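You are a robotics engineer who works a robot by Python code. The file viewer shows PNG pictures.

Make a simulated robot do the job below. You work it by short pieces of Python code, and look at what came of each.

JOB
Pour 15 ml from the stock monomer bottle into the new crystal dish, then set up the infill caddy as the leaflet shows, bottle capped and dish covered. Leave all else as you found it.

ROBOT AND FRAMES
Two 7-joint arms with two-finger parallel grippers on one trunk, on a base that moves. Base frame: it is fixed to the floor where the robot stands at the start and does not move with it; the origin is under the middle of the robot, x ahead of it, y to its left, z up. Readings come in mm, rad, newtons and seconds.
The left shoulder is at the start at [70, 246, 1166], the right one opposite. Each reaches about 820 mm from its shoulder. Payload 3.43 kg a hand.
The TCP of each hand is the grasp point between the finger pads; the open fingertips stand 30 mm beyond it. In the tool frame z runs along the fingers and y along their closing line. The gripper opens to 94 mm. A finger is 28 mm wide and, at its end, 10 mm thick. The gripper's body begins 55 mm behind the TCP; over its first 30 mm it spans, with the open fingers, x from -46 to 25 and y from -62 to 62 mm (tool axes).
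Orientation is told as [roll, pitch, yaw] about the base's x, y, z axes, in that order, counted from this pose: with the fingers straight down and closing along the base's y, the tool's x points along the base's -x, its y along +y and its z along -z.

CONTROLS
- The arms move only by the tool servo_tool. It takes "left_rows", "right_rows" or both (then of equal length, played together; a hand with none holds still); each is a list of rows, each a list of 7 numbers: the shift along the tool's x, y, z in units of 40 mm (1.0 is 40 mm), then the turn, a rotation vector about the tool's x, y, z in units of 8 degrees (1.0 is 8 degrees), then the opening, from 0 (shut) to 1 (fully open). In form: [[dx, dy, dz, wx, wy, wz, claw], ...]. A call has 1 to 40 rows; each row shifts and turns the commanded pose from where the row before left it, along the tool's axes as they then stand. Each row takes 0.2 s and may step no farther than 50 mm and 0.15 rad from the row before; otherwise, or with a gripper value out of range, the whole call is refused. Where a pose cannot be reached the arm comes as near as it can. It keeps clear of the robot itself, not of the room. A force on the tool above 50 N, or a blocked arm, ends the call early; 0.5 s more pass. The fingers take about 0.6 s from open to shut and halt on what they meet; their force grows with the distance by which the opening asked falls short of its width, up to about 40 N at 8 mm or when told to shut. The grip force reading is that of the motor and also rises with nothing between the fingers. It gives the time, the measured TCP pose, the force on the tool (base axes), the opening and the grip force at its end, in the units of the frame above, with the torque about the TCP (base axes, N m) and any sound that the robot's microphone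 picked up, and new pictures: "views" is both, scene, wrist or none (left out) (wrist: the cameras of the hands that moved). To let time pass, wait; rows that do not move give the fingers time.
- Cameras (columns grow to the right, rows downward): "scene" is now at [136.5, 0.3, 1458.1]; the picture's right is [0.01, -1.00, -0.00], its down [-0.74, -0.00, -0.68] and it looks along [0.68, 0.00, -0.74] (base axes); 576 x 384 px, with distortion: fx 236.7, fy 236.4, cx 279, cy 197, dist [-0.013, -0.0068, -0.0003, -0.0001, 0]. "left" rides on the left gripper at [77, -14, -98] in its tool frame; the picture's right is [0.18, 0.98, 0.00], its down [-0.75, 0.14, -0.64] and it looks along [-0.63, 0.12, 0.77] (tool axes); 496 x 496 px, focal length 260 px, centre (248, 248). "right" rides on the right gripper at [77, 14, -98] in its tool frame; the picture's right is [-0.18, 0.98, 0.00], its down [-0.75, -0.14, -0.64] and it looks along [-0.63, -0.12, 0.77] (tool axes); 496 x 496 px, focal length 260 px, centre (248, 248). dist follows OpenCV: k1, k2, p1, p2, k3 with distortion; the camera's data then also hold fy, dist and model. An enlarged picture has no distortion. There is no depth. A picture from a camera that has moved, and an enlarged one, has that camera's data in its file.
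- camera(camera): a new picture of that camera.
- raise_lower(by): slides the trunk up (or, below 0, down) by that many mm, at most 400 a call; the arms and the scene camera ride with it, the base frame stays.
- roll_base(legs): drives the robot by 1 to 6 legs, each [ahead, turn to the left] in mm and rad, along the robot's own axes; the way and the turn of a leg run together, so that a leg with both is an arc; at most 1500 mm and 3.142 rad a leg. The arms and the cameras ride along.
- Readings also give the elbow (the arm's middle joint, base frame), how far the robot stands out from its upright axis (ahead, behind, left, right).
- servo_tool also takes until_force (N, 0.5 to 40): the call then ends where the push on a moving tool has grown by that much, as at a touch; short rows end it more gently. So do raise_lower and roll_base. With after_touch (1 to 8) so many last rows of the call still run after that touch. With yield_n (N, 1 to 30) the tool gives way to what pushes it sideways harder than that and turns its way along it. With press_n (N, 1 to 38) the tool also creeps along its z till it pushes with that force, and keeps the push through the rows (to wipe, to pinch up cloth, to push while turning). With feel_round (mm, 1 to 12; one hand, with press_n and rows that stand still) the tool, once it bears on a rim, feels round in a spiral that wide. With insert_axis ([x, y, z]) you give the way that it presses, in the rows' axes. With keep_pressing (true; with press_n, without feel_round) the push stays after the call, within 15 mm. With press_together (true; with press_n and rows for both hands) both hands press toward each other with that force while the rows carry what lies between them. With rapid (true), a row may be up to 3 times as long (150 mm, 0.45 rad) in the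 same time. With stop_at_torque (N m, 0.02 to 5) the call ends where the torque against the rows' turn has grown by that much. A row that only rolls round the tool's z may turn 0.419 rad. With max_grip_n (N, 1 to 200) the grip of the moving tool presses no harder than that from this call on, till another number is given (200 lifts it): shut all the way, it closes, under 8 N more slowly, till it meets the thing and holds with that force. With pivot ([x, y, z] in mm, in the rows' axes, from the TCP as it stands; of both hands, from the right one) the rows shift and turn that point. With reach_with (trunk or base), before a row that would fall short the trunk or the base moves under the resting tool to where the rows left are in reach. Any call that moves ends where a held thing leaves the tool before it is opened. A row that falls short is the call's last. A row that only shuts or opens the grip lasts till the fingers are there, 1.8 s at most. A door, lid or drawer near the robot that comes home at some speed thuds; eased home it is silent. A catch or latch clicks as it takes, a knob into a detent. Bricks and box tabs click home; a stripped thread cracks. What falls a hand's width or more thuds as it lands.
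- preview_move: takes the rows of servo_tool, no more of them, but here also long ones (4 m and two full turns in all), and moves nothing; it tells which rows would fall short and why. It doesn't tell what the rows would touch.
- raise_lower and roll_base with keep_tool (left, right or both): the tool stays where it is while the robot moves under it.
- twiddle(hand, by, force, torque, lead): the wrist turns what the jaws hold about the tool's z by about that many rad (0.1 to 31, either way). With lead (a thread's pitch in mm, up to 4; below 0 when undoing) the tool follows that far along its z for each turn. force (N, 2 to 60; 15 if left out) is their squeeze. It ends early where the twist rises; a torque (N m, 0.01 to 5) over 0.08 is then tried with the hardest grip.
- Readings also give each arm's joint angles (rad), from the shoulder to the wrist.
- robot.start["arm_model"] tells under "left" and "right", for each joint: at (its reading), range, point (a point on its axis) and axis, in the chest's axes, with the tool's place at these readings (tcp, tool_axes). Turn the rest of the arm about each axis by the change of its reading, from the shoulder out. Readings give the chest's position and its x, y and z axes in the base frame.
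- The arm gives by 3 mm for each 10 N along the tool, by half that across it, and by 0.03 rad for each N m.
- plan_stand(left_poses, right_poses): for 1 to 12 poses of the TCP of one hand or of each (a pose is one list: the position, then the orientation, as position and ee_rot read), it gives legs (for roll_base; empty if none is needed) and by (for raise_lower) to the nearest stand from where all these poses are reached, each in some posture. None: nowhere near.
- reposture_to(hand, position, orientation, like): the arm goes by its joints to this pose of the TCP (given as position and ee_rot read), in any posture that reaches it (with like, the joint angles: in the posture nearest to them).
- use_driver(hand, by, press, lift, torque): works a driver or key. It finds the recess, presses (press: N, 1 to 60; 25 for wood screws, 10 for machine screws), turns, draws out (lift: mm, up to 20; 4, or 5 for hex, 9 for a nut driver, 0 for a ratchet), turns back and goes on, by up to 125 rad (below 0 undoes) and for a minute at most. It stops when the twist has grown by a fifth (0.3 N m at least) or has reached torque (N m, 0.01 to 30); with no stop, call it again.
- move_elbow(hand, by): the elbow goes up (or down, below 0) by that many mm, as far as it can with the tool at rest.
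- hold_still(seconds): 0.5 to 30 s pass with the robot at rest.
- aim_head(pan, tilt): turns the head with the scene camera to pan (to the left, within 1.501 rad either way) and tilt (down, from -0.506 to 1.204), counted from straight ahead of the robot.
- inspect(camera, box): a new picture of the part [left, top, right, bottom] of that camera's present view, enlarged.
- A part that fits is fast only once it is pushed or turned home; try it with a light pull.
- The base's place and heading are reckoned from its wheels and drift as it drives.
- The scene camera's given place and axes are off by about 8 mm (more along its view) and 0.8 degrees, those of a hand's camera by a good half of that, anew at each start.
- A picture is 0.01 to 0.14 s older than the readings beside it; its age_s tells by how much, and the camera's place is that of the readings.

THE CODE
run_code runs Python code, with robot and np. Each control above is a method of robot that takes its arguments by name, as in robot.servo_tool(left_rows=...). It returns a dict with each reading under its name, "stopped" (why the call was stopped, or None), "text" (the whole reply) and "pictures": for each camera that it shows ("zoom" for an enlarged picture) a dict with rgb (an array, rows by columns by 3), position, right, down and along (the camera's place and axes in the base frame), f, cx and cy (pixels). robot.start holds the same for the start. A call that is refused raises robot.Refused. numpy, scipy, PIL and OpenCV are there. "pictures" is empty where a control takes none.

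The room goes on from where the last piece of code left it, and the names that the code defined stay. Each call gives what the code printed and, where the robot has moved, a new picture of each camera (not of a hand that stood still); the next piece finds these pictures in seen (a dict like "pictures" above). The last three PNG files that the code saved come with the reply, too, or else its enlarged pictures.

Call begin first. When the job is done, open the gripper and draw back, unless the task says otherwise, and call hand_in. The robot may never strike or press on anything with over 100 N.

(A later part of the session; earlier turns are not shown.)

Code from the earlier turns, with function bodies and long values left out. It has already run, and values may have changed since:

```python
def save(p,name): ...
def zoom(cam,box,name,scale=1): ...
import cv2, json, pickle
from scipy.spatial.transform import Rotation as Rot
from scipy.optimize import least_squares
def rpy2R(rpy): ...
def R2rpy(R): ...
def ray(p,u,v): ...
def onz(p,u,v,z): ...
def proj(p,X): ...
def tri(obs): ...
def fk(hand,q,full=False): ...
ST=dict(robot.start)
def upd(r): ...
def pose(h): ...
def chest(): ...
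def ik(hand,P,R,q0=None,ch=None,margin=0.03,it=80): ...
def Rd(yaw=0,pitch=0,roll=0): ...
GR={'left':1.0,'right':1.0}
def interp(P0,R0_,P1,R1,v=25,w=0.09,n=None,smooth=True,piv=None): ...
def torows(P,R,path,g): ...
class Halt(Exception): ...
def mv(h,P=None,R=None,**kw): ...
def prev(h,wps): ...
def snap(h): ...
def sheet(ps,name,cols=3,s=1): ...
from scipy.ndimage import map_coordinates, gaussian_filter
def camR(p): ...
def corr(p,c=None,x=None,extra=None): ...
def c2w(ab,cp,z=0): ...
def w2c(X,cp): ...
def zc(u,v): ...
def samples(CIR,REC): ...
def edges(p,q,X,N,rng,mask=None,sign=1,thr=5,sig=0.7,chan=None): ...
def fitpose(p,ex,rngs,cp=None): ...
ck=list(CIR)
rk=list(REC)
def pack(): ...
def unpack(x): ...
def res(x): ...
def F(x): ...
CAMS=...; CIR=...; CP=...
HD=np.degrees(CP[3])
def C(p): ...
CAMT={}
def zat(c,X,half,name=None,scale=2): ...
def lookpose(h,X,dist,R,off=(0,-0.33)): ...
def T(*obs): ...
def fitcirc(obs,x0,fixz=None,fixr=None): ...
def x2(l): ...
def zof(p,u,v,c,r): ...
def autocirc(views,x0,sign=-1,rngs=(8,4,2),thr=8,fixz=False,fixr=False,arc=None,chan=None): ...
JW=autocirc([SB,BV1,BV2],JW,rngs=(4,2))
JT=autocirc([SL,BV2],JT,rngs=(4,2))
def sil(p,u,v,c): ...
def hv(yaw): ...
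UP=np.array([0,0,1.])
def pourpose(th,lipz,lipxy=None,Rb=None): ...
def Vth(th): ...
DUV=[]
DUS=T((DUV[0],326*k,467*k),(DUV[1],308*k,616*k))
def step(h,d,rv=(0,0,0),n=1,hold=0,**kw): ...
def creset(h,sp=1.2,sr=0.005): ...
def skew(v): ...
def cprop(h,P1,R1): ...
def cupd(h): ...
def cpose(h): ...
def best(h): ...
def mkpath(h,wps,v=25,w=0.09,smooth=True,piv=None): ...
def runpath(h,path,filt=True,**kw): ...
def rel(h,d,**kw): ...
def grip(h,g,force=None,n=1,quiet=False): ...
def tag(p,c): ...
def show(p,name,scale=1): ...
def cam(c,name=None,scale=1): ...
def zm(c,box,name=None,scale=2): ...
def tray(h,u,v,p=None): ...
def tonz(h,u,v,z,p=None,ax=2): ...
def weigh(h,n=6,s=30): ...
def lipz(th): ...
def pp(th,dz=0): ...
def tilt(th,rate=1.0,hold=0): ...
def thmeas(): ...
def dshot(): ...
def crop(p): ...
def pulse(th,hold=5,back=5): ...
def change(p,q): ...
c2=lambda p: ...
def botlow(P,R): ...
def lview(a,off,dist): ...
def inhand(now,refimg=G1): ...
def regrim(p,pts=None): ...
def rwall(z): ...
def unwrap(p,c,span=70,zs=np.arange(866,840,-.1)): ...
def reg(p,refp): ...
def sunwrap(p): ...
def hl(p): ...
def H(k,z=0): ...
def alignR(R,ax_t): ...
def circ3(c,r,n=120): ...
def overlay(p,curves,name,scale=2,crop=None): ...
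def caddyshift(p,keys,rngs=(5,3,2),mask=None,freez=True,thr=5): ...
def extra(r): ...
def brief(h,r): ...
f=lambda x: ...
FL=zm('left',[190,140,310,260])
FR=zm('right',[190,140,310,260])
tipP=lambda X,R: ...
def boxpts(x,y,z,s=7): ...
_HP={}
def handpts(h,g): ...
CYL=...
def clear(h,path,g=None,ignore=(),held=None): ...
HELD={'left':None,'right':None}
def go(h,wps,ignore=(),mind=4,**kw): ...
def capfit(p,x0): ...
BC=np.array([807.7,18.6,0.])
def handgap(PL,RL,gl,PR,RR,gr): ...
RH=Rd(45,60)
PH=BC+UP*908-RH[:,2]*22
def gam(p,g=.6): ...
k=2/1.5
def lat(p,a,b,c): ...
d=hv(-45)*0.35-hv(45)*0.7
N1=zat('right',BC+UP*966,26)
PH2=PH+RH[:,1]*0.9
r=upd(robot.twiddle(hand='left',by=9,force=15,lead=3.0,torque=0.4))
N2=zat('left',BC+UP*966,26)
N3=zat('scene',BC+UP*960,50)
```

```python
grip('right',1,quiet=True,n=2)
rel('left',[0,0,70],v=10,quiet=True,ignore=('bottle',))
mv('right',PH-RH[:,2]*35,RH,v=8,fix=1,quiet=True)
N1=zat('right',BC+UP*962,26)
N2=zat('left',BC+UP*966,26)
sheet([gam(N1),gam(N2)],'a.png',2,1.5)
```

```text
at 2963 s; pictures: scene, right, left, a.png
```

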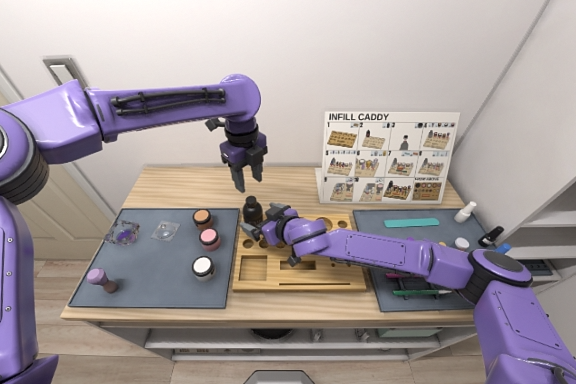

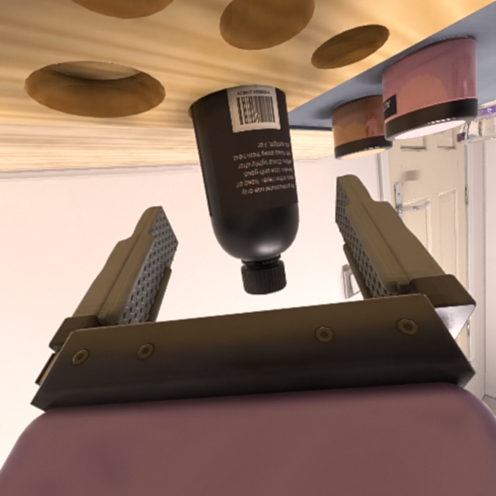

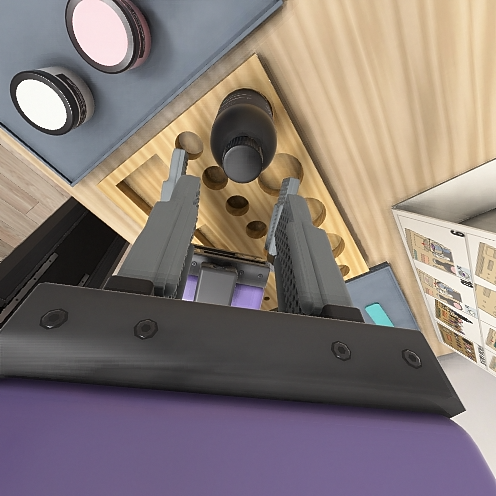

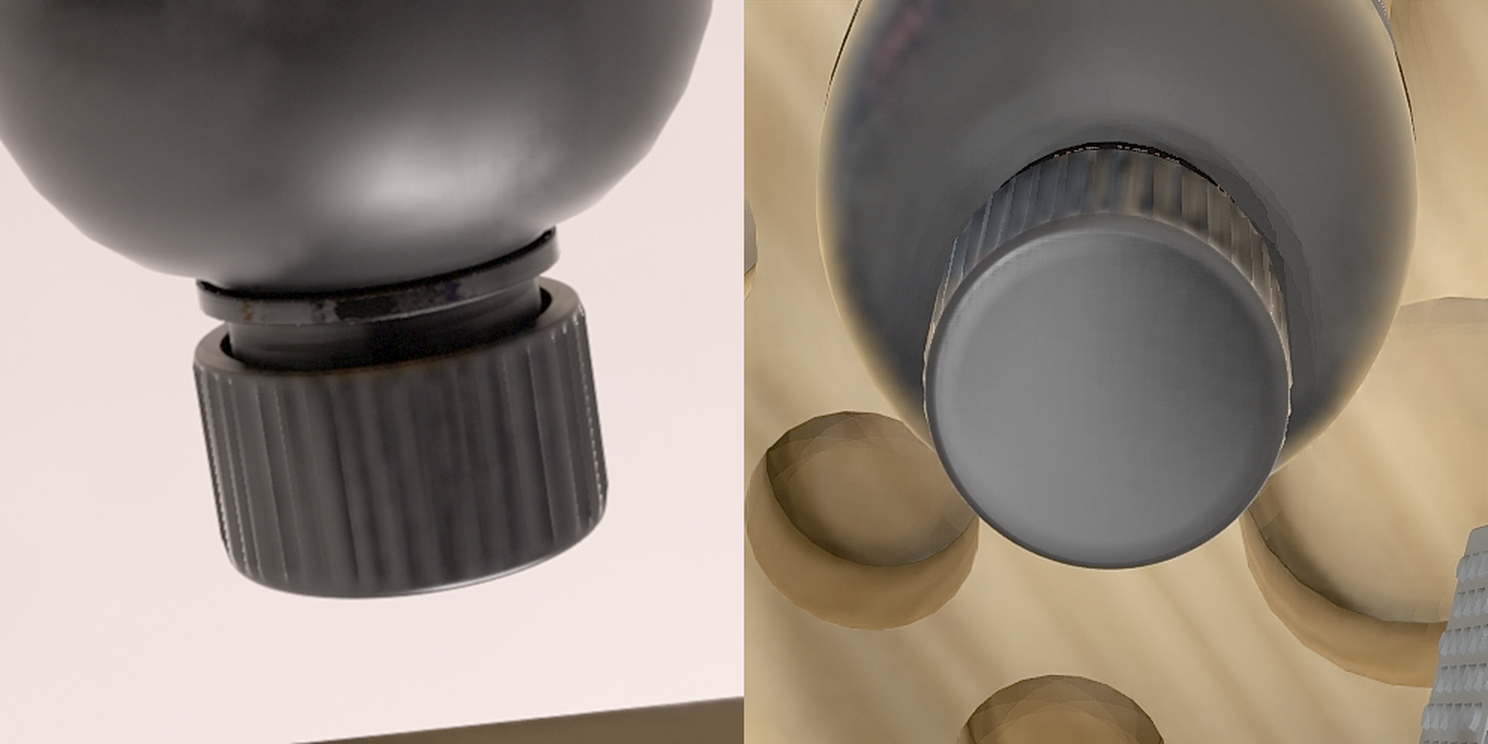

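```python
print('cap top',zof(N1,400*k,594*k,BC,14.0),'cap bottom',zof(N1,390*k,373*k,BC,14.2),'ring top',zof(N1,380*k,317*k,BC,13.7))
CYL['bottle']=[(807.7,18.6,30,930),(807.7,18.6,25,945),(807.7,18.6,15,976)]
go('right',[(PH-RH[:,2]*70+UP*50,RH),([660,-300,1090],Rd(45,20)),([600,-520,1120],Rd(HD,0))],quiet=True)
MAT=839.4;TOP=CP[2];FLOOR=838.5
mv('left',[740,200,1080],Rd(-70,0),w=.14,quiet=True)
Ru=Rd(-20,25)
def graspP(c,zc,R,short):return np.array([c[0],c[1],zc])-R[:,2]*short
Pu=graspP(DUS,918,Ru,12)
mv('left',Pu+UP*90,Ru,g=0.7,quiet=True)
mv('left',Pu+UP*30,Ru,v=15,quiet=True,fix=1,ignore=('duster',))
def edgepts(p,q,X,N3,T3,rng,thr=4,sig=1.0):
    uv=proj(q,X);tv=proj(q,X+T3*.2)-uv;n=np.stack([-tv[:,1],tv[:,0]],1);n/=np.linalg.norm(n,axis=1)[:,None]
    s=np.arange(-rng-1,rng+1.01,.5);S=uv[:,None,:]+s[None,:,None]*n[:,None,:];G=0;im=np.sqrt(p['rgb'].astype(float)*255)
    for c in range(3):
        I=map_coordinates(gaussian_filter(im[...,c],sig),[S[...,1]-.5,S[...,0]-.5],order=1,mode='nearest');G=G+(I[:,4:]-I[:,:-4])**2
    G=np.sqrt(G);ss=s[2:-2];kk=(G*(1-.3*(ss/rng)**2)).argmax(1);i=np.arange(len(kk));H_,W_=p['rgb'].shape[:2]
    ok=(G[i,kk]>thr)&(kk>0)&(kk<len(ss)-1)&(uv.min(1)>2)&(uv[:,0]<W_-2)&(uv[:,1]<H_-2)
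    return ok,uv+ss[kk][:,None]*n,n
def outline(q,c,r,zb,zs,rb=None,arc=65):
    v=q['position'][:2]-c[:2];az=np.arctan2(v[1],v[0]);al=np.arccos(r/np.linalg.norm(v));X=[];T_=[]
    for t in np.radians(np.linspace(-arc,arc,21)):
        X.append([c[0]+(rb or r)*np.cos(az+t),c[1]+(rb or r)*np.sin(az+t),zb]);T_.append([-np.sin(az+t),np.cos(az+t),0])
    for sg in(-1,1):
        for z in np.linspace(zb+zs[0],zb+zs[1],10):
            X.append([c[0]+r*np.cos(az+sg*al),c[1]+r*np.sin(az+sg*al),z]);T_.append([0,0,1])
    return np.array(X),np.array(T_,float)
def fitobj(p,c,r,zb,zs=(4,16),rb=None,freer=True,rngs=(2.5,1.2,.6)):
    q=corr(p);x=np.array([c[0],c[1],r]);sc=p['f']/((np.r_[c[:2],zb]-q['position'])@q['along']);dr=0 if rb is None else rb-r
    for rng in rngs:
        X,T_=outline(q,x,x[2],zb,zs,x[2]+dr);ok,e,n=edgepts(p,q,X,None,T_,max(2.5,rng*sc))
        f=lambda y:np.r_[((proj(q,outline(q,y,y[2],zb,zs,y[2]+dr)[0][ok])-e[ok])*n[ok]).sum(1)/sc,(y[2]-r)*(.3 if freer else 30),(y[:2]-x[:2])*.05]
        s=least_squares(f,x,loss='cauchy',f_scale=rng/5);x=s.x
    print('object at',x,'n',ok[:21].sum(),ok[21:].sum(),'res',np.median(np.abs(s.fun)).round(2))
    return x,outline(q,x,x[2],zb,zs,x[2]+dr)[0]
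p=zat('left',[DUS[0],DUS[1],865],40)
xo,ol=fitobj(p,DUS,13.9,MAT,(5,17),rb=13.4)
overlay(p,[ol],'a.png',1.5);
```

```text
cap top [974.9 985.1] cap bottom [958.5 966. ] ring top [954.5 961. ]
object at [592.54 365.91  14.06] n 21 20 res 0.01
at 2981 s; pictures: scene, right, left, a.png
```

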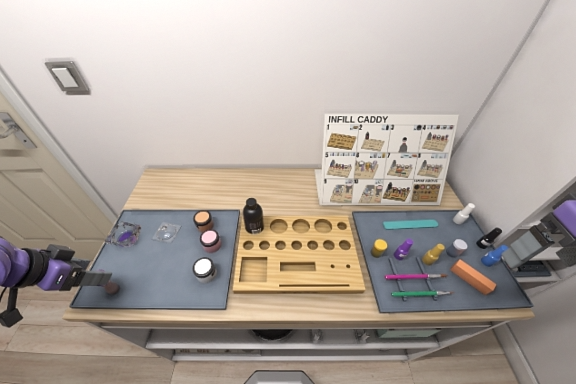

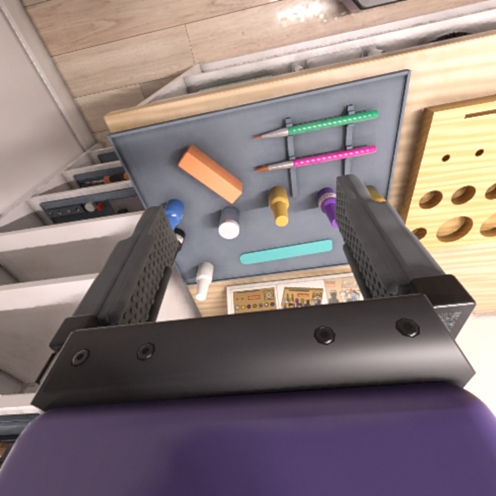

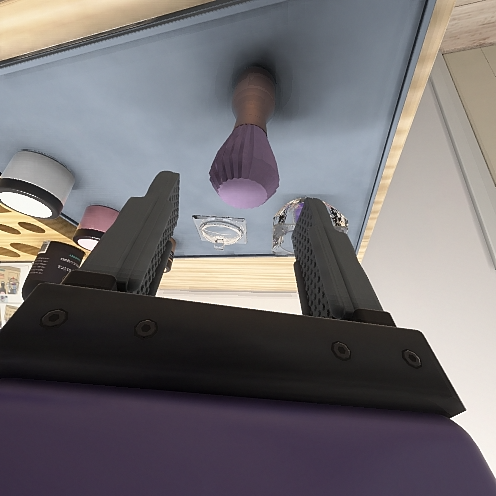

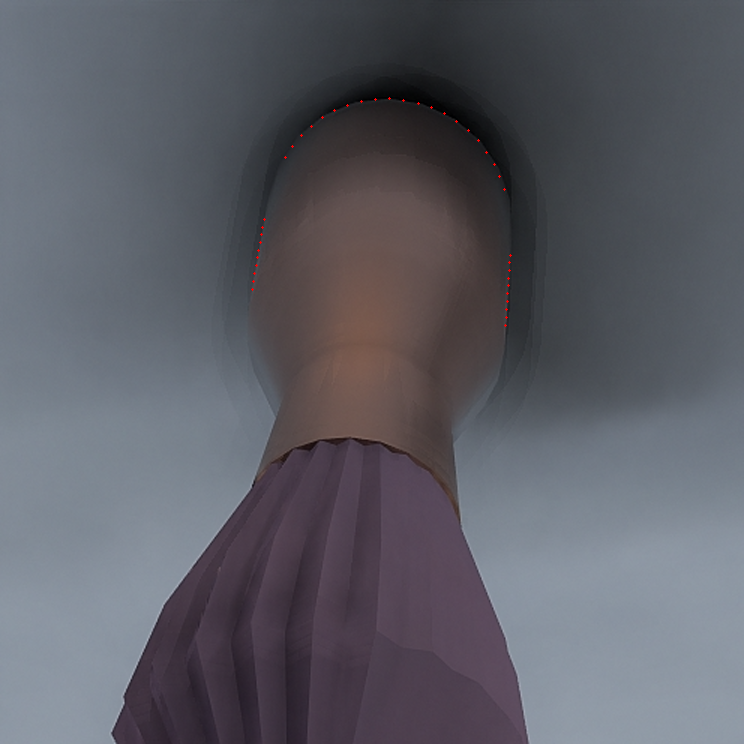

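```python
OBJ={}
def cylpts(c,r,z0,z1,n=12):
    t=np.linspace(0,2*np.pi,n,endpoint=False);return np.vstack([np.c_[c[0]+r*np.cos(t),c[1]+r*np.sin(t),np.full(n,z)] for z in np.linspace(z0,z1,5)])
def handmask(p,h):
    q=corr(p);P,R=p['tcp'];m=np.zeros(p['rgb'].shape[:2],np.uint8);w=ST[h+'_grip_width']/2
    hulls=[boxpts((-15,15),(w-1,w+17),(-55,32),100)*[1,s,1] for s in(1,-1)]+[boxpts((-300,26),(-70,70),(-56,-54),1000),boxpts((-30,26),(-70,70),(-80,-54),1000)]
    if HELD[h] is not None:hulls.append(HELD[h])
    for X in hulls:
        uv=np.clip(proj(q,P+X@R.T),-3000,3000).astype(np.int32);cv2.fillConvexPoly(m,cv2.convexHull(uv),1)
    return m
def pick(h,name,c,zc,R,short,force,r,rmax,ztop,zs=(5,17),rb=None,lift=110,ign=(),mind=3):
    P=graspP(c,zc,R,short);mv(h,P,R,v=7,fix=1,quiet=True,ignore=(name,)+tuple(ign),mind=mind)
    grip(h,0,force,n=3)
    p=zat(h,[c[0],c[1],MAT+14],max(30,r*1.7));x,ol=fitobj(p,c,r,MAT,zs,rb)
    P,R=p['tcp'];OBJ[h]=dict(name=name,bt=R.T@(np.r_[x[:2],MAT]-P),ax=R.T@UP,r=r,rb=rb,zs=zs,rmax=rmax,h=ztop-MAT,z0=P[2])
    HELD[h]=(cylpts(x,rmax,MAT,ztop)-P)@R;CYL.pop(name,None)
    rel(h,[0,0,12],v=4,quiet=True,ignore=('mats','counter')+tuple(ign),mind=0);rel(h,[0,0,lift-12],v=18,quiet=True,mind=0)
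    return overlay(p,[ol],None,1)
def look_hole(h,key):
    o=OBJ[h];pf=cam(h);sh=caddyshift(pf,ck+rk,mask=handmask(pf,h),rngs=(4,2.5,1.5))
    P,R=pf['tcp'];b=P+R@o['bt'];p=zat(h,b+UP*8,max(30,o['r']*1.7));x,ol=fitobj(p,b,o['r'],b[2],o['zs'],o['rb'])
    d=H(key)[:2]+sh[:2]-x[:2];print('in-hand change',x[:2]-b[:2],'needed shift',d,'height over top',round(b[2]-TOP-sh[2],1))
    return d,overlay(p,[ol,circ3(H(key)+sh,CIR[key][2],60)],None,1)
def hover(h,key,R,zc=985,via=(),gap=5,mind=3,ign=()):
    o=OBJ[h];R=alignR(R,o['ax']);P=H(key)-R@o['bt']
    go(h,list(via)+[(P+UP*(zc-TOP),R)],quiet=True,v=22)
    mv(h,P+UP*25,R,v=16,quiet=True,mind=mind,ignore=ign);mv(h,P+UP*gap,R,v=6,quiet=True,fix=1,mind=mind,ignore=('caddy',)+tuple(ign))
    return look_hole(h,key)
def insert(h,d,f=2.5,mind=2,ign=()):
    o=OBJ[h];ig=('caddy','mats','counter')+tuple(ign);zb=lambda:(best(h)[0]+best(h)[1]@o['bt'])[2]
    if np.linalg.norm(d)>.15:rel(h,np.r_[d,0],v=1,quiet=True,ignore=ig,mind=mind)
    r=rel(h,[0,0,FLOOR-3-zb()],v=1.5,until_force=f,smooth=False,ignore=ig,quiet=True,mind=mind)
    print('bottom at',round(zb(),1),'(floor %.1f)'%FLOOR);return zb()<FLOOR+2.5
im1=pick('left','duster',xo,918,Ru,12,10,14.05,20,928,rb=13.55)
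d,im2=hover('left','duster',Rd(-40,25),via=[([700,250,1120],Rd(-30,25)),([720,-60,1120],Rd(-40,25))],zc=940)
sheet([im1,im2],'a.png',2)
```

```text
left P=[588.  367.3 929.1] rpy=[ -0.1 -24.9 -20. ] F=[0.02 0.02 0.02] M=[ 0.01  0.03 -0.01] w=36.5 gf=10.7
object at [594.31 365.59  14.54] n 7 20 res 0.04
caddy seen shifted by [-1.6  -0.29 -1.19] 40 0.24
object at [ 825.1  -253.39   14.36] n 9 20 res 0.03
in-hand change [-1.69 -0.85] needed shift [-0.45  0.19] height over top 6.3
at 3003 s; pictures: scene, left, a.png
```

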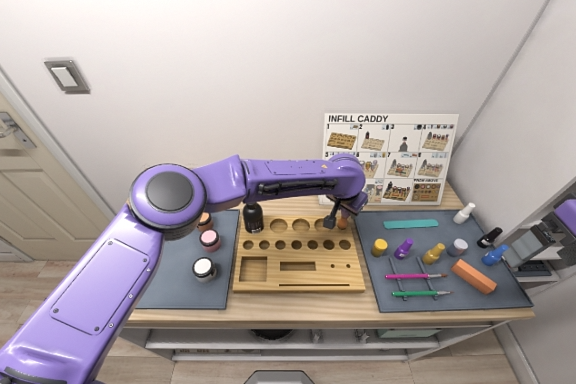

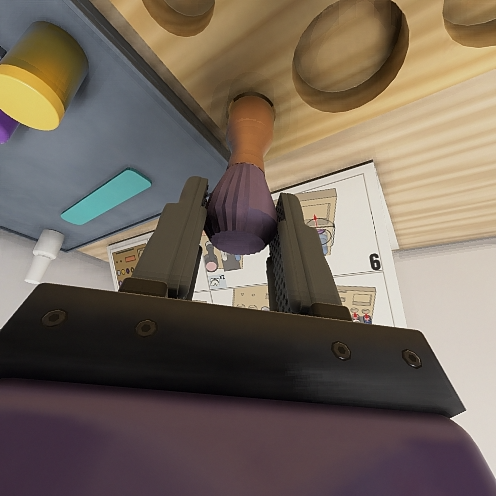

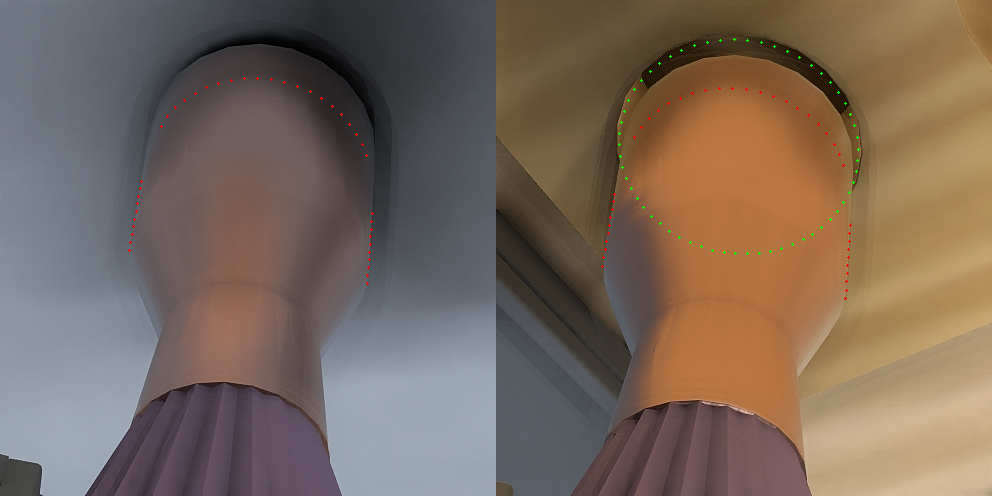

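```python
zf=zof(p,345*k,437*k,xo,10.6)[0];print('ferrule z',zf)
def arcfit(p,c,r,z,arc=60,rngs=(6,2.5,1,.5),far=False):
    q=corr(p);x=np.array(c[:2],float);sc=p['f']/((np.r_[c[:2],z]-q['position'])@q['along']);v=q['position'][:2]-x;az=np.arctan2(v[1],v[0])+(np.pi if far else 0)
    t=az+np.radians(np.linspace(-arc,arc,25));N=np.c_[np.cos(t),np.sin(t),0*t];T_=np.c_[-np.sin(t),np.cos(t),0*t]
    for rng in rngs:
        ok,e,n=edgepts(p,q,np.r_[x,z]+r*N,None,T_,max(2.5,rng*sc*.7))
        s=least_squares(lambda y:((proj(q,np.r_[y,z]+r*N[ok])-e[ok])*n[ok]).sum(1)/sc,x,loss='cauchy',f_scale=rng/5);x=s.x
    return np.r_[x,z],np.r_[x,z]+r*N
def duster_axis():
    P,R=best('left');o=OBJ['left'];b=P+R@o['bt'];p=zat('left',b+UP*42,52)
    b1,c1=arcfit(p,b-hv(-40)*4,13.55,b[2]);f1,c2_=arcfit(p,b-hv(-40)*2,10.6,b[2]+zf-MAT,arc=50,rngs=(3,1.5,.6))
    print('base',b1-b,'ferrule',f1-b);return p,b1,f1,[c1,c2_]
pz,b1,f1,cv_=duster_axis()
overlay(pz,cv_+[circ3(np.r_[f1[:2]+(f1-b1)[:2],b1[2]+88.3],13,40)],'a.png',1.6);
```

```text
ferrule z 862.2
base [-5.17  1.61  0.  ] ferrule [-1.53  1.29 22.8 ]
at 3003 s; pictures: a.png
```

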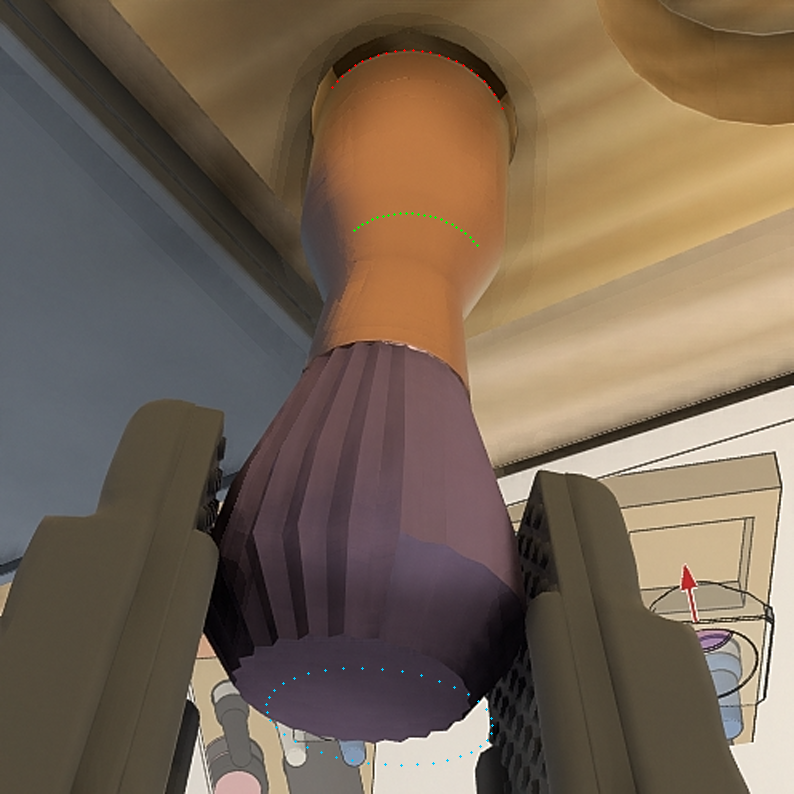

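```python
zf=zof(p,345*k,437*k,xo,10.6)[-1];print(zf)
tp=fitcirc([(DUV[0],[(u*k,v*k) for u,v in[(224,462),(326,374),(428,470),(326,560)]]),(DUV[1],[((u-744)*k,v*k) for u,v in[(957,610),(1050,554),(1148,625),(1055,679)]])],[592,366,928,13])
def rigidfit(p,b0,feats,sils=(),pri=(3,3,2,.1,.1)):
    "feats: (height over base, r, pixel list at 1x); sils: (r, pixel list)"
    q=corr(p)
    def f(x):
        a=Rot.from_rotvec([x[3],x[4],0]).apply(UP);b=b0+x[:3];out=[]
        for hh,r_,pts in feats:
            c=b+a*hh
            for u,v in pts:
                o,d=ray(q,u,v);X=o+d*((c-o)@a)/(d@a);e=X-c;n=e/np.linalg.norm(e);tn=np.cross(a,n);m=np.cross(tn,d);m/=np.linalg.norm(m)
                out.append((np.linalg.norm(e)-r_)*abs(n@m))
        for r_,pts in sils:
            for u,v in pts:
                o,d=ray(q,u,v);m=np.cross(a,d);out.append(abs((o-b)@m)/np.linalg.norm(m)-r_)
        return np.r_[np.array(out)/.2,x/np.array(pri)]
    s=least_squares(f,np.zeros(5),x_scale=[1,1,1,.02,.02]);x=s.x;a=Rot.from_rotvec([x[3],x[4],0]).apply(UP)
    print('base shift',x[:3],'axis',a*57.3,'rms',(np.sqrt(np.mean(s.fun[:-5]**2))*.2).round(2),'sd',np.sqrt(np.diag(np.linalg.inv(s.jac.T@s.jac)))*[1,1,1,57,57]);return b0+x[:3],a
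sc=lambda l,s:[(u/s,v/s) for u,v in l]
P,R=pz['tcp'];b0=P+R@OBJ['left']['bt']
bb,aa=rigidfit(pz,b0,[(0,13.55,proj(corr(pz),cv_[0])[::4]),(zf-MAT,10.6,sc([(315,357),(380,341),(440,362),(465,390)],1.6)),(tp[2]-MAT,tp[3],sc([(236,680),(472,712),(345,637),(360,741)],1.6))],[(14.06,sc([(312,130),(303,215),(508,140),(505,240)],1.6))])
```

```text
887.8
circle [592.18 366.1  928.39  12.97] rms 0.3
base shift [-4.93  1.13 -0.65] axis [-0.08  0.6  57.3 ] rms 0.22 sd [0.19 0.14 0.32 0.18 0.23]
at 3003 s; pictures: none, as the robot has not moved
```

```python
def setobj(h,b,a):
    P,R=best(h);o=OBJ[h];o['bt']=R.T@(b-P);o['ax']=R.T@a
setobj('left',bb,aa)
o=OBJ['left'];R=alignR(cpose('left')[1],o['ax'])
mv('left',H('duster',3.5)-R@o['bt']+[-1.6,-.3,-1],R,v=2,fix=1,quiet=True,ignore=('caddy',))
d,im=look_hole('left','duster');show(im,'a.png',1.3)
```

```text
caddy seen shifted by [-0.57  0.71  0.31] 39 0.24
object at [ 826.77 -252.92   14.03] n 21 20 res 0.04
in-hand change [1.5  0.22] needed shift [-1.09  0.73] height over top 2.7
at 3004 s; pictures: scene, left, a.png
```

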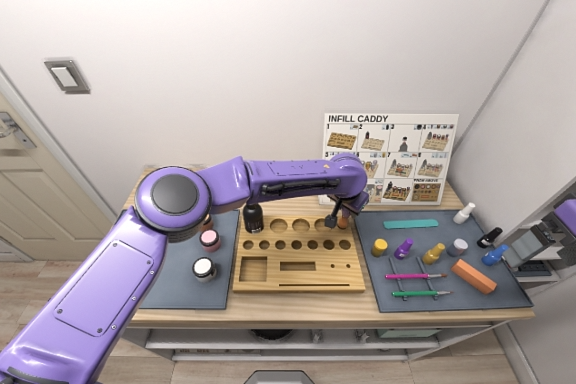

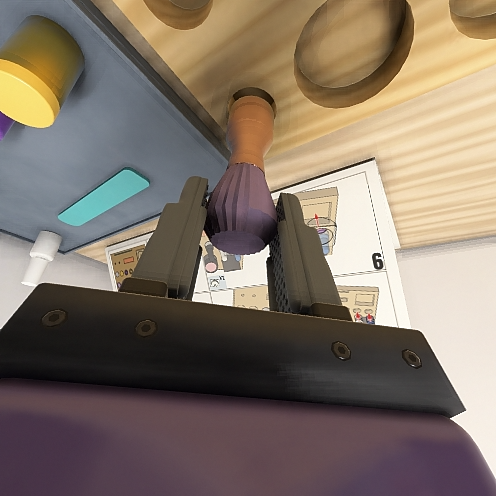

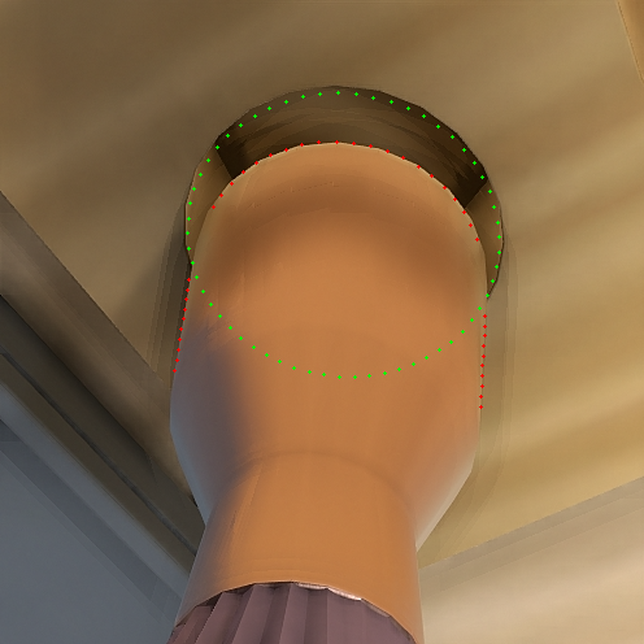

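```python
rel('left',np.r_[d*1.3,0],v=1,quiet=True,ignore=('caddy',))
d,im=look_hole('left','duster');show(im,'a.png',1)
if np.linalg.norm(d)<1.0:
    ok=insert('left',d*.7)
    zat('scene',H('duster',20),45,'b.png',1)
```

```text
caddy seen shifted by [-0.23 -0.09  1.26] 34 0.18
object at [ 823.02 -251.22   13.65] n 17 19 res 0.05
in-hand change [-0.64  0.71] needed shift [ 2.99 -1.76] height over top 1.5
at 3005 s; pictures: scene, a.png
```

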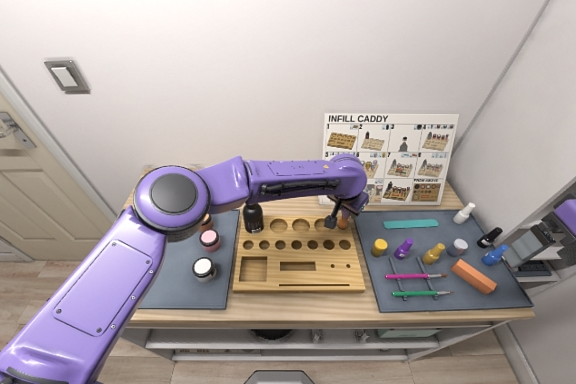

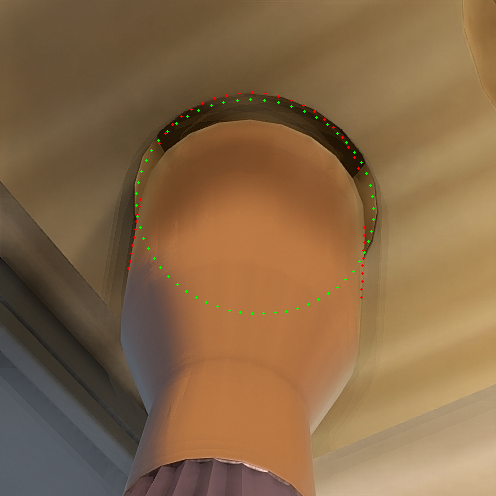

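```python
def look_hole(h,key,rngs=(2.5,1.2,.6),off=(0,0),store=True):
    o=OBJ[h];pf=cam(h);sh=caddyshift(pf,ck+rk,mask=handmask(pf,h),rngs=(4,2.5,1.5))
    P,R=pf['tcp'];b=P+R@o['bt']+np.r_[off,0];p=zat(h,b+UP*8,max(30,o['r']*1.7));x,ol=fitobj(p,b,o['r'],b[2],o['zs'],o['rb'],rngs=rngs)
    # refine the hole itself in the enlarged picture (near half only)
    hc,hpts=arcfit(p,H(key)+sh,CIR[key][2]+.25,TOP+sh[2],arc=75,rngs=(1.2,.6))
    if np.linalg.norm(hc[:2]-(H(key)+sh)[:2])>1.2:hc=H(key)+sh;print('hole refit rejected')
    d=hc[:2]-x[:2];print('in-hand change',x[:2]-b[:2],'needed shift',d,'height over top',round(b[2]-TOP-sh[2],1))
    if store and np.linalg.norm(x[:2]-b[:2])<2.5:o['bt']=R.T@(np.r_[x[:2],b[2]]-P)
    return d,overlay(p,[ol,circ3(hc,CIR[key][2]+.25,60)],None,1)
d,im=look_hole('left','duster',rngs=(1.2,.6),off=(1.5,.22));show(im,'a.png',1)
if np.linalg.norm(d)<1.0:
    ok=insert('left',d*.7)
    zat('scene',H('duster',20),45,'b.png',1)
```

```text
caddy seen shifted by [-0.23 -0.08  1.26] 34 0.18
object at [ 826.02 -253.29   14.12] n 21 20 res 0.04
in-hand change [ 0.86 -1.57] needed shift [-0.36  0.55] height over top 1.5
left P=[ 823.  -250.2  929.9] rpy=[  0.6 -24.6 -40.3] F=[ 0.5 -0.4  1. ] M=[-0.01 -0.01 -0.02] w=36.5 gf=10.6 STOP stopped in row 17 (left hand): the force on the tool changed by as much as was asked
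bottom at 839.6 (floor 838.5)
at 3010 s; pictures: scene, left, a.png, b.png
```

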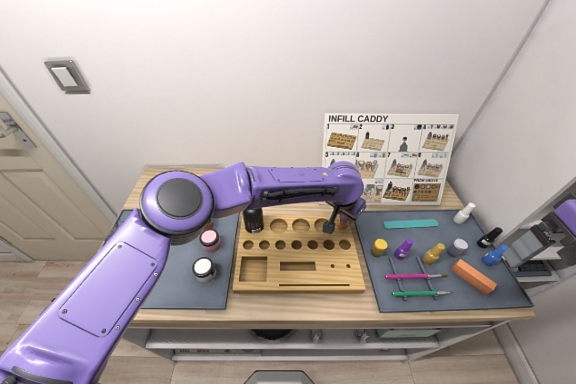

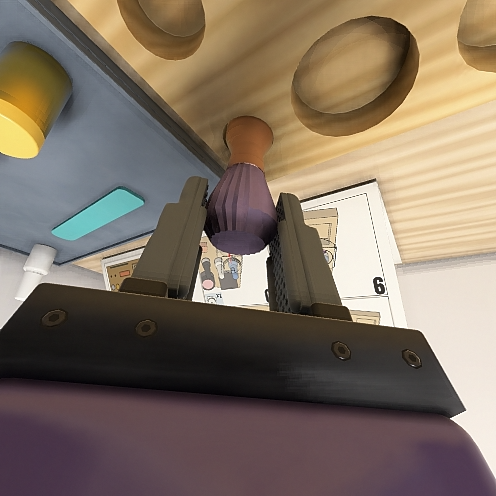

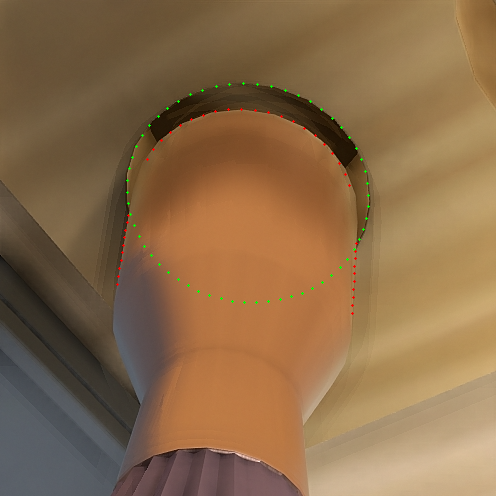

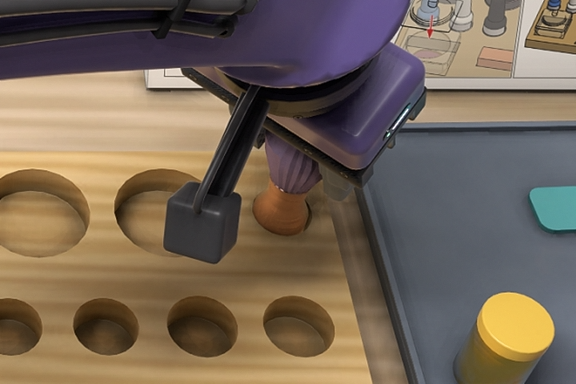

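```python
def release(h,key,segs,extra_mm=10,up=110,back=0):
    w=ST[h+'_grip_width'];grip(h,min(1,(w+extra_mm)/94),quiet=True,n=3);HELD[h]=None
    R=cpose(h)[1];bk=-R[:,2].copy();bk[2]=0;bk=bk/np.linalg.norm(bk)*back if back else 0
    rel(h,UP*35+bk,v=8,quiet=True,mind=-99);c=H(key);CYL[key]=[(c[0],c[1],r_,z) for r_,z in segs];rel(h,UP*(up-35),v=20,quiet=True,mind=0)
release('left','duster',[(20,928)],16)
MOUNT={}
for h in('left','right'):
    ts=[];Rs=[]
    for i in range(8):
        rel(h,[0,0,3*(-1)**i],quiet=True);upd(robot.hold_still(seconds=.5));r=robot.camera(camera=h);p=r['pictures'][h];P,R=pose(h);ts.append(R.T@(p['position']-P));Rs.append(R.T@camR(p))
    print(h,np.array(ts).mean(0),np.array(ts).std(0),list(r.keys()));MOUNT[h]=(np.array(ts).mean(0),Rot.from_matrix(np.array(Rs)).mean().as_matrix())
    print(np.degrees([np.linalg.norm(Rot.from_matrix(x@MOUNT[h][1].T).as_rotvec()) for x in Rs]))
```

```text
left [ 77.19 -13.75 -97.93] [0.86 0.65 0.97] ['stopped', 'text', 'taken', 'pictures']
[0.12 0.06 0.07 0.08 0.04 0.13 0.11 0.13]
right [ 78.15  14.77 -97.52] [0.72 0.32 0.66] ['stopped', 'text', 'taken', 'pictures']
[0.09 0.14 0.08 0.06 0.1  0.09 0.12 0.09]
at 3031 s; pictures: scene, left
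```

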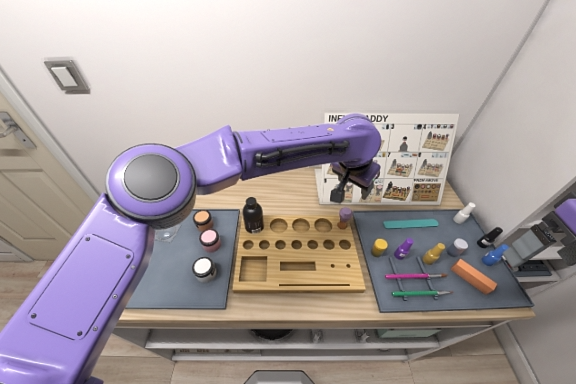

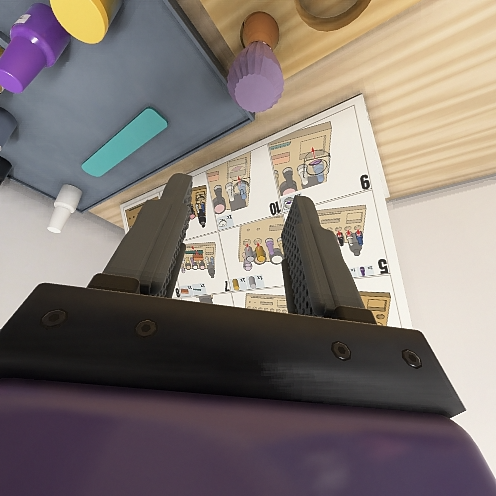

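```python
MOUNT['left']=(np.array([77.4,-14.1,-97.8]),MOUNT['left'][1]);MOUNT['right']=(np.array([77.4,14.1,-97.8]),MOUNT['right'][1])
def tag(p,c):
    p['cam']=c
    if c!='scene':
        t,Rm=MOUNT[c];Rc=camR(p)@Rm.T;P,R=best(c);R=Rot.from_matrix(np.array([R,Rc])).mean().as_matrix();Pc=np.array(p['position'])-R@t
        P=.75*P+.25*Pc if np.linalg.norm(P-Pc)<5 else Pc
        B=R@Rm;p.update(position=P+R@t,right=B[:,0],down=B[:,1],along=B[:,2],tcp=(P,R))
    return p
def setcamt():
    for h in('left','right'):
        t,Rm=MOUNT[h];x=CAMS[h];CAMT[h]=(t+Rm@x[:3],Rm@Rot.from_rotvec(x[3:]).as_matrix())
    _HP.clear()
setcamt()
sl=tonz('left',342/1.5,283/1.5,30,FL);sr=tonz('right',343/1.5,321/1.5,30,FR);print(sl,sr)
for h,s_ in(('left',sl),('right',sr)):CAMS[h][:3]-=MOUNT[h][1].T@np.array([0,s_[1]*.8,0])
setcamt()
def setobj(h,b,a,p):
    P,R=p['tcp'];o=OBJ[h];o['bt']=R.T@(b-P);o['ax']=R.T@a
def prelook(h,name,c,zc,R,short,r,g,zs=(5,17),rb=None,above=32,ign=()):
    P=graspP(c,zc,R,short);mv(h,P+UP*110,R,g=g,quiet=True);mv(h,P+UP*above,R,v=16,quiet=True,ignore=(name,)+tuple(ign))
    p=zat(h,[c[0],c[1],MAT+18],max(34,r*1.7));x,ol=fitobj(p,c,r,MAT,zs,rb,rngs=(4,2,1,.6));return x,overlay(p,[ol],None,1)
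mv('left',[730,-60,1110],Rd(-30,15),quiet=True);mv('left',[770,170,1100],Rd(0,12),quiet=True)
x,im0=prelook('left','tan',JT,880,Rd(0,12),17,26.0,0.75,zs=(6,26),rb=25)
show(im0,'a.png',1.3)
```

```text
[14.21  0.1  30.  ] [13.73  0.29 30.  ]
object at [811.22 179.22  26.55] n 19 19 res 0.06
at 3042 s; pictures: scene, left, a.png
```

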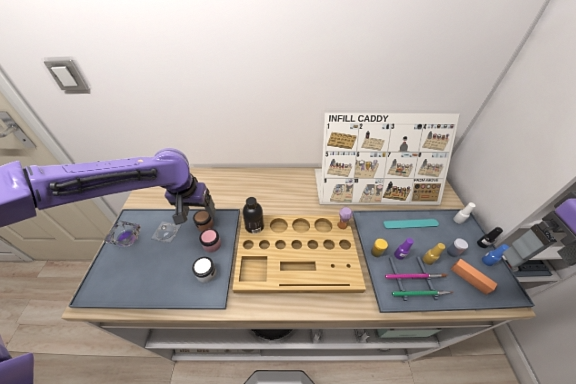

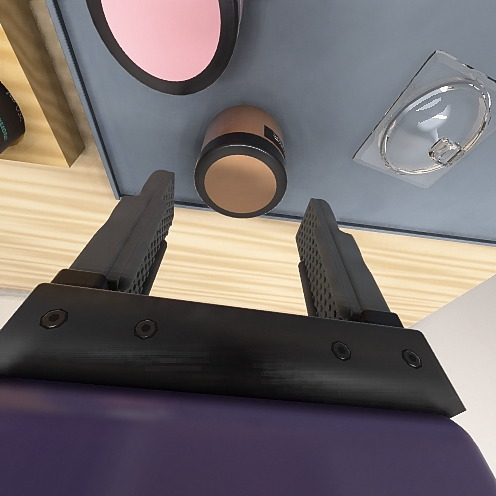

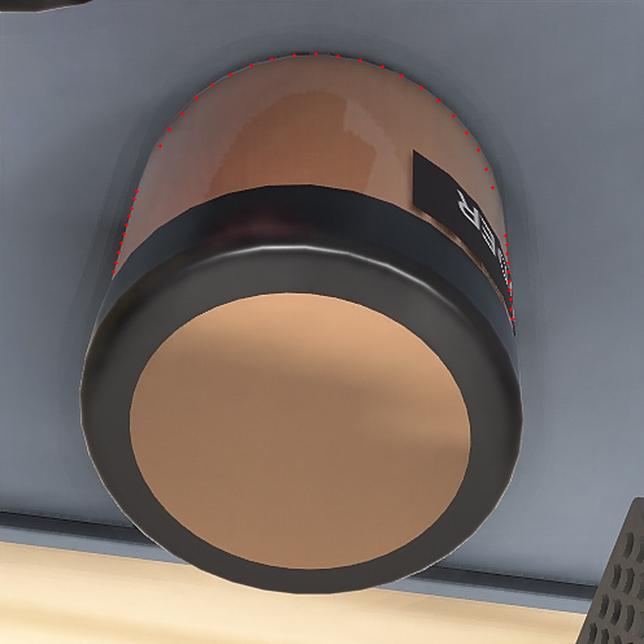

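```python
p=zat('left',[x[0],x[1],860],44);dt=autocirc([p],[x[0],x[1],885,21.08],rngs=(25,10,4,2),fixr=True)
def wide(f):
    def g(*a,**k):return f(*a,**k)
    return g
JR=26.5
im1=pick('left','tan',(x[:2]+dt[:2])/2,880,Rd(0,12),17,15,JR,27,885,zs=(6,24),rb=25.5)
d,im2=hover('left','tan',Rd(-45,12),via=[([720,120,1090],Rd(-20,12)),([720,-120,1090],Rd(-45,12))],zc=960)
sheet([im1,im2],'a.png',2)
```

```text
auto [813.23 179.42 883.71  21.08] [48] 0.01
left P=[808.3 179.7 896.7] rpy=[ -0.1 -11.9   0.1] F=[-0.01  0.03  0.06] M=[-0.03  0.   -0.01] w=54.2 gf=11.4
object at [810.93 179.61  26.39] n 19 18 res 0.08
caddy seen shifted by [-0.41  0.88 -0.05] 97 0.4
object at [ 822.54 -194.37   26.57] n 18 19 res 0.07
in-hand change [ 0.42 -0.3 ] needed shift [-0.49  1.08] height over top 5.3
at 3061 s; pictures: scene, left, a.png
```

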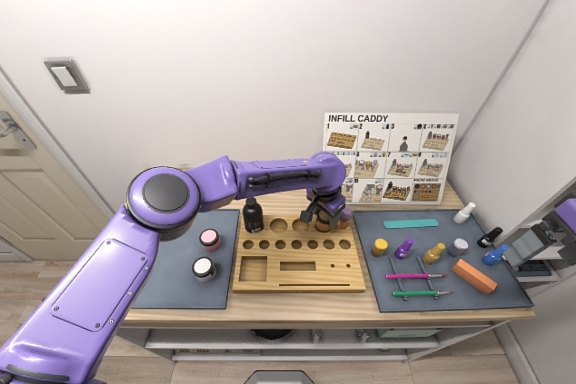

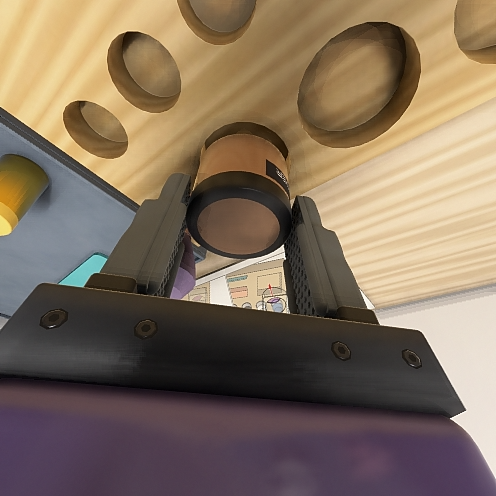

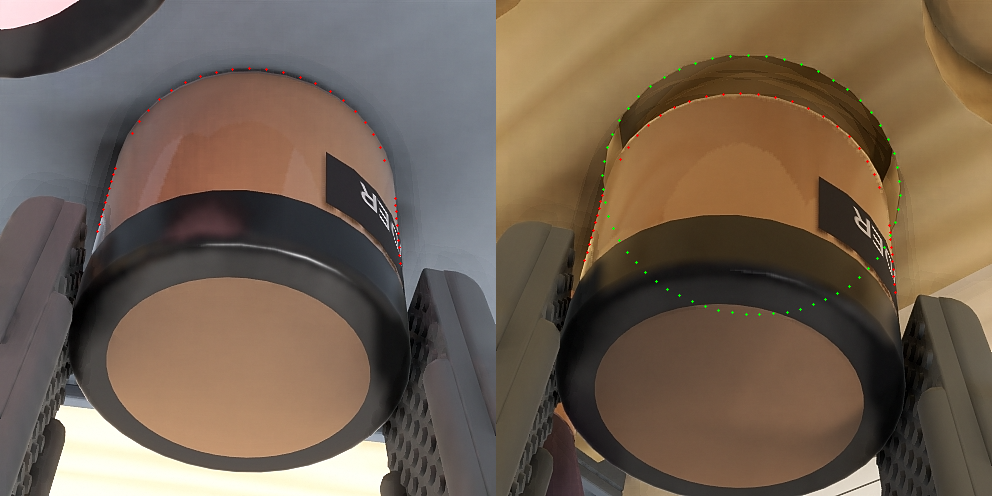

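```python
OBJ['left']['rb']=26.6
d,im=look_hole('left','tan',off=hv(-45)[:2]*1.1);print(d)
rel('left',np.r_[d*1.15,-1.5],v=1.5,quiet=True,ignore=('caddy',))
d,im=look_hole('left','tan',rngs=(1.2,.6));show(im,'a.png',1)
if np.linalg.norm(d)<1.2 and insert('left',d*.8):
    release('left','tan',[(27,884.5)],8)
```

```text
caddy seen shifted by [-0.41  0.88 -0.05] 97 0.41
object at [ 823.72 -195.4    26.95] n 21 19 res 0.04
in-hand change [ 0.4  -0.25] needed shift [-1.68  2.13] height over top 5.3
[-1.68  2.13]
caddy seen shifted by [-0.56  0.    0.48] 95 0.4
code75:21: RuntimeWarning: invalid value encountered in arccos
  v=q['position'][:2]-c[:2];az=np.arctan2(v[1],v[0]);al=np.arccos(r/np.linalg.norm(v));X=[];T_=[]
object at [ 822.82 -193.4    26.97] n 20 20 res 0.06
in-hand change [ 0.05 -0.02] needed shift [-0.98 -0.8 ] height over top 3.2
at 3062 s; pictures: scene, a.png
```

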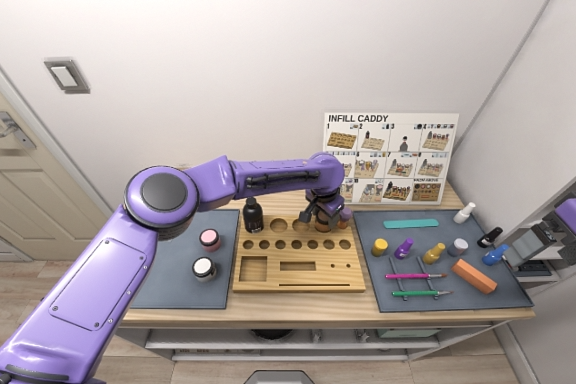

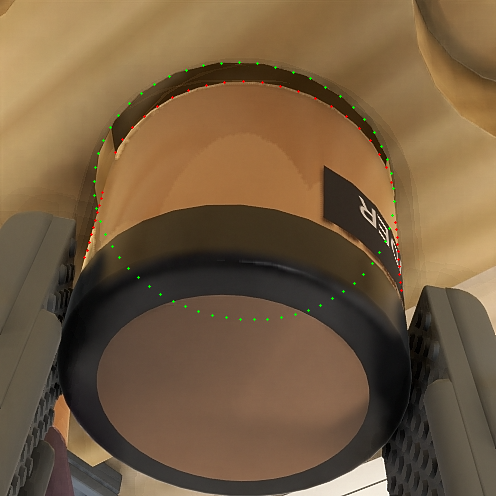

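```python
import io,contextlib
def quietly(f,*a,**k):
    with contextlib.redirect_stdout(io.StringIO()):return f(*a,**k)
def trim(h,key,d,tol=.45,n=5,ign=(),mind=2):
    im=None;log=[d.round(2).tolist()]
    for i in range(n):
        if np.linalg.norm(d)<tol:break
        if np.linalg.norm(d)>5:raise Halt('too far off %s'%d)
        rel(h,np.r_[d*.9,0],v=1.5,quiet=True,ignore=('caddy',)+tuple(ign),mind=mind);d,im=quietly(look_hole,h,key,rngs=(1.2,.6));log.append(d.round(2).tolist())
    print('trim',log);return d,im
d,im=trim('left','tan',d)
if np.linalg.norm(d)<.8 and insert('left',d*0):
    release('left','tan',[(27,884.5)],8)
```

```text
trim [[-0.98, -0.8], [0.59, -0.92], [0.32, 0.21]]
left P=[ 817.9 -190.2  897.2] rpy=[  0.  -12.1 -44.9] F=[-0.3 -0.5  0.3] M=[0.   0.   0.01] w=54.2 gf=12.0 STOP stopped in row 18 (left hand): the force on the tool changed by as much as was asked
bottom at 839.7 (floor 838.5)
at 3072 s; pictures: scene, left, 749_zoom.png, 753_zoom.png
```

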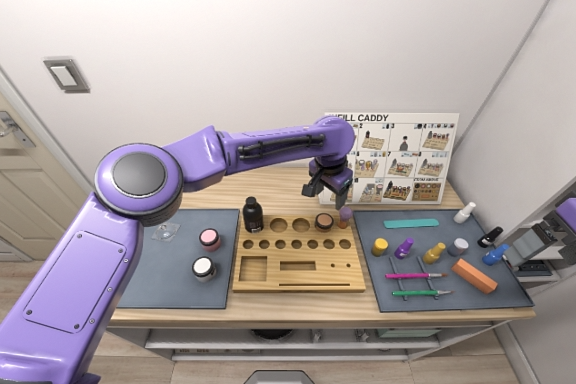

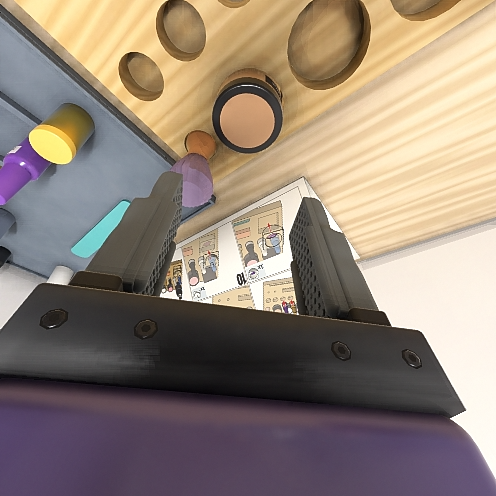

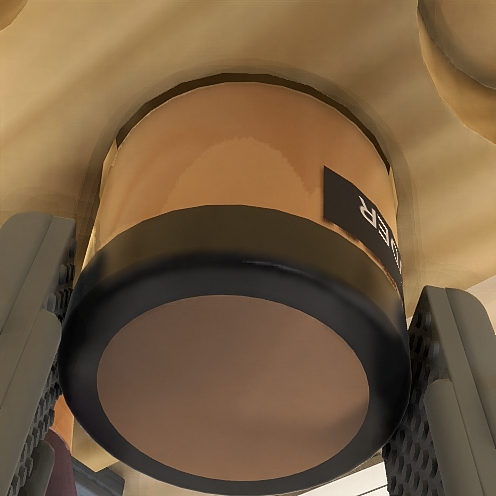

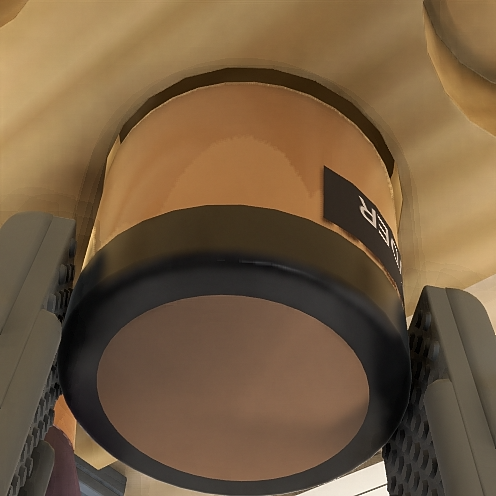

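```python
FLOOR=839.3
def dojar(name,J,pyaw):
    R=Rd(pyaw,12)
    x,im0=prelook('left',name,J,880,R,17,26.9,0.75,zs=(6,24),rb=26.6)
    print('disc-based',J[:2])
    if np.linalg.norm(x[:2]-J[:2])>3:raise Halt('pre-look off')
    im1=pick('left',name,x,880,R,17,15,26.9,27,885,zs=(6,24),rb=26.6)
    d,im2=hover('left',name,Rd(-45,12),via=[([720,110,1090],Rd(-20,12)),([720,-60,1090],Rd(-45,12))],zc=985,gap=4)
    d,im3=trim('left',name,d)
    sheet([im1,im3 if im3 is not None else im2],'a.png',2,.8)
    if np.linalg.norm(d)<.8 and insert('left',d*0):
        release('left',name,[(27,884.5)],8)
mv('left',[720,-60,1090],Rd(-30,12),quiet=True)
dojar('whitejar',JW,-20)
```

```text
object at [652.31 132.35  27.06] n 21 19 res 0.01
disc-based [652.91 132.24]
left P=[648.9 133.6 896.8] rpy=[ -0.3 -11.9 -19.8] F=[0.16 0.05 0.08] M=[-0.01  0.01 -0.05] w=53.7 gf=11.7
object at [652.86 132.03  27.15] n 21 20 res 0.0
caddy seen shifted by [0.01 0.25 0.43] 128 0.26
object at [ 817.44 -124.68   27.14] n 21 20 res 0.04
in-hand change [-0.07 -0.03] needed shift [ 0.5  -0.47] height over top 3.6
trim [[0.5, -0.47], [-0.34, 0.17]]
left P=[ 815.6 -122.4  896.4] rpy=[ -0.3 -11.9 -45.3] F=[-0.2 -0.2  0.6] M=[ 0.02 -0.04  0.04] w=53.7 gf=11.8 STOP stopped in row 17 (left hand): the force on the tool changed by as much as was asked
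bottom at 839.1 (floor 839.3)
at 3109 s; pictures: scene, left, a.png
```

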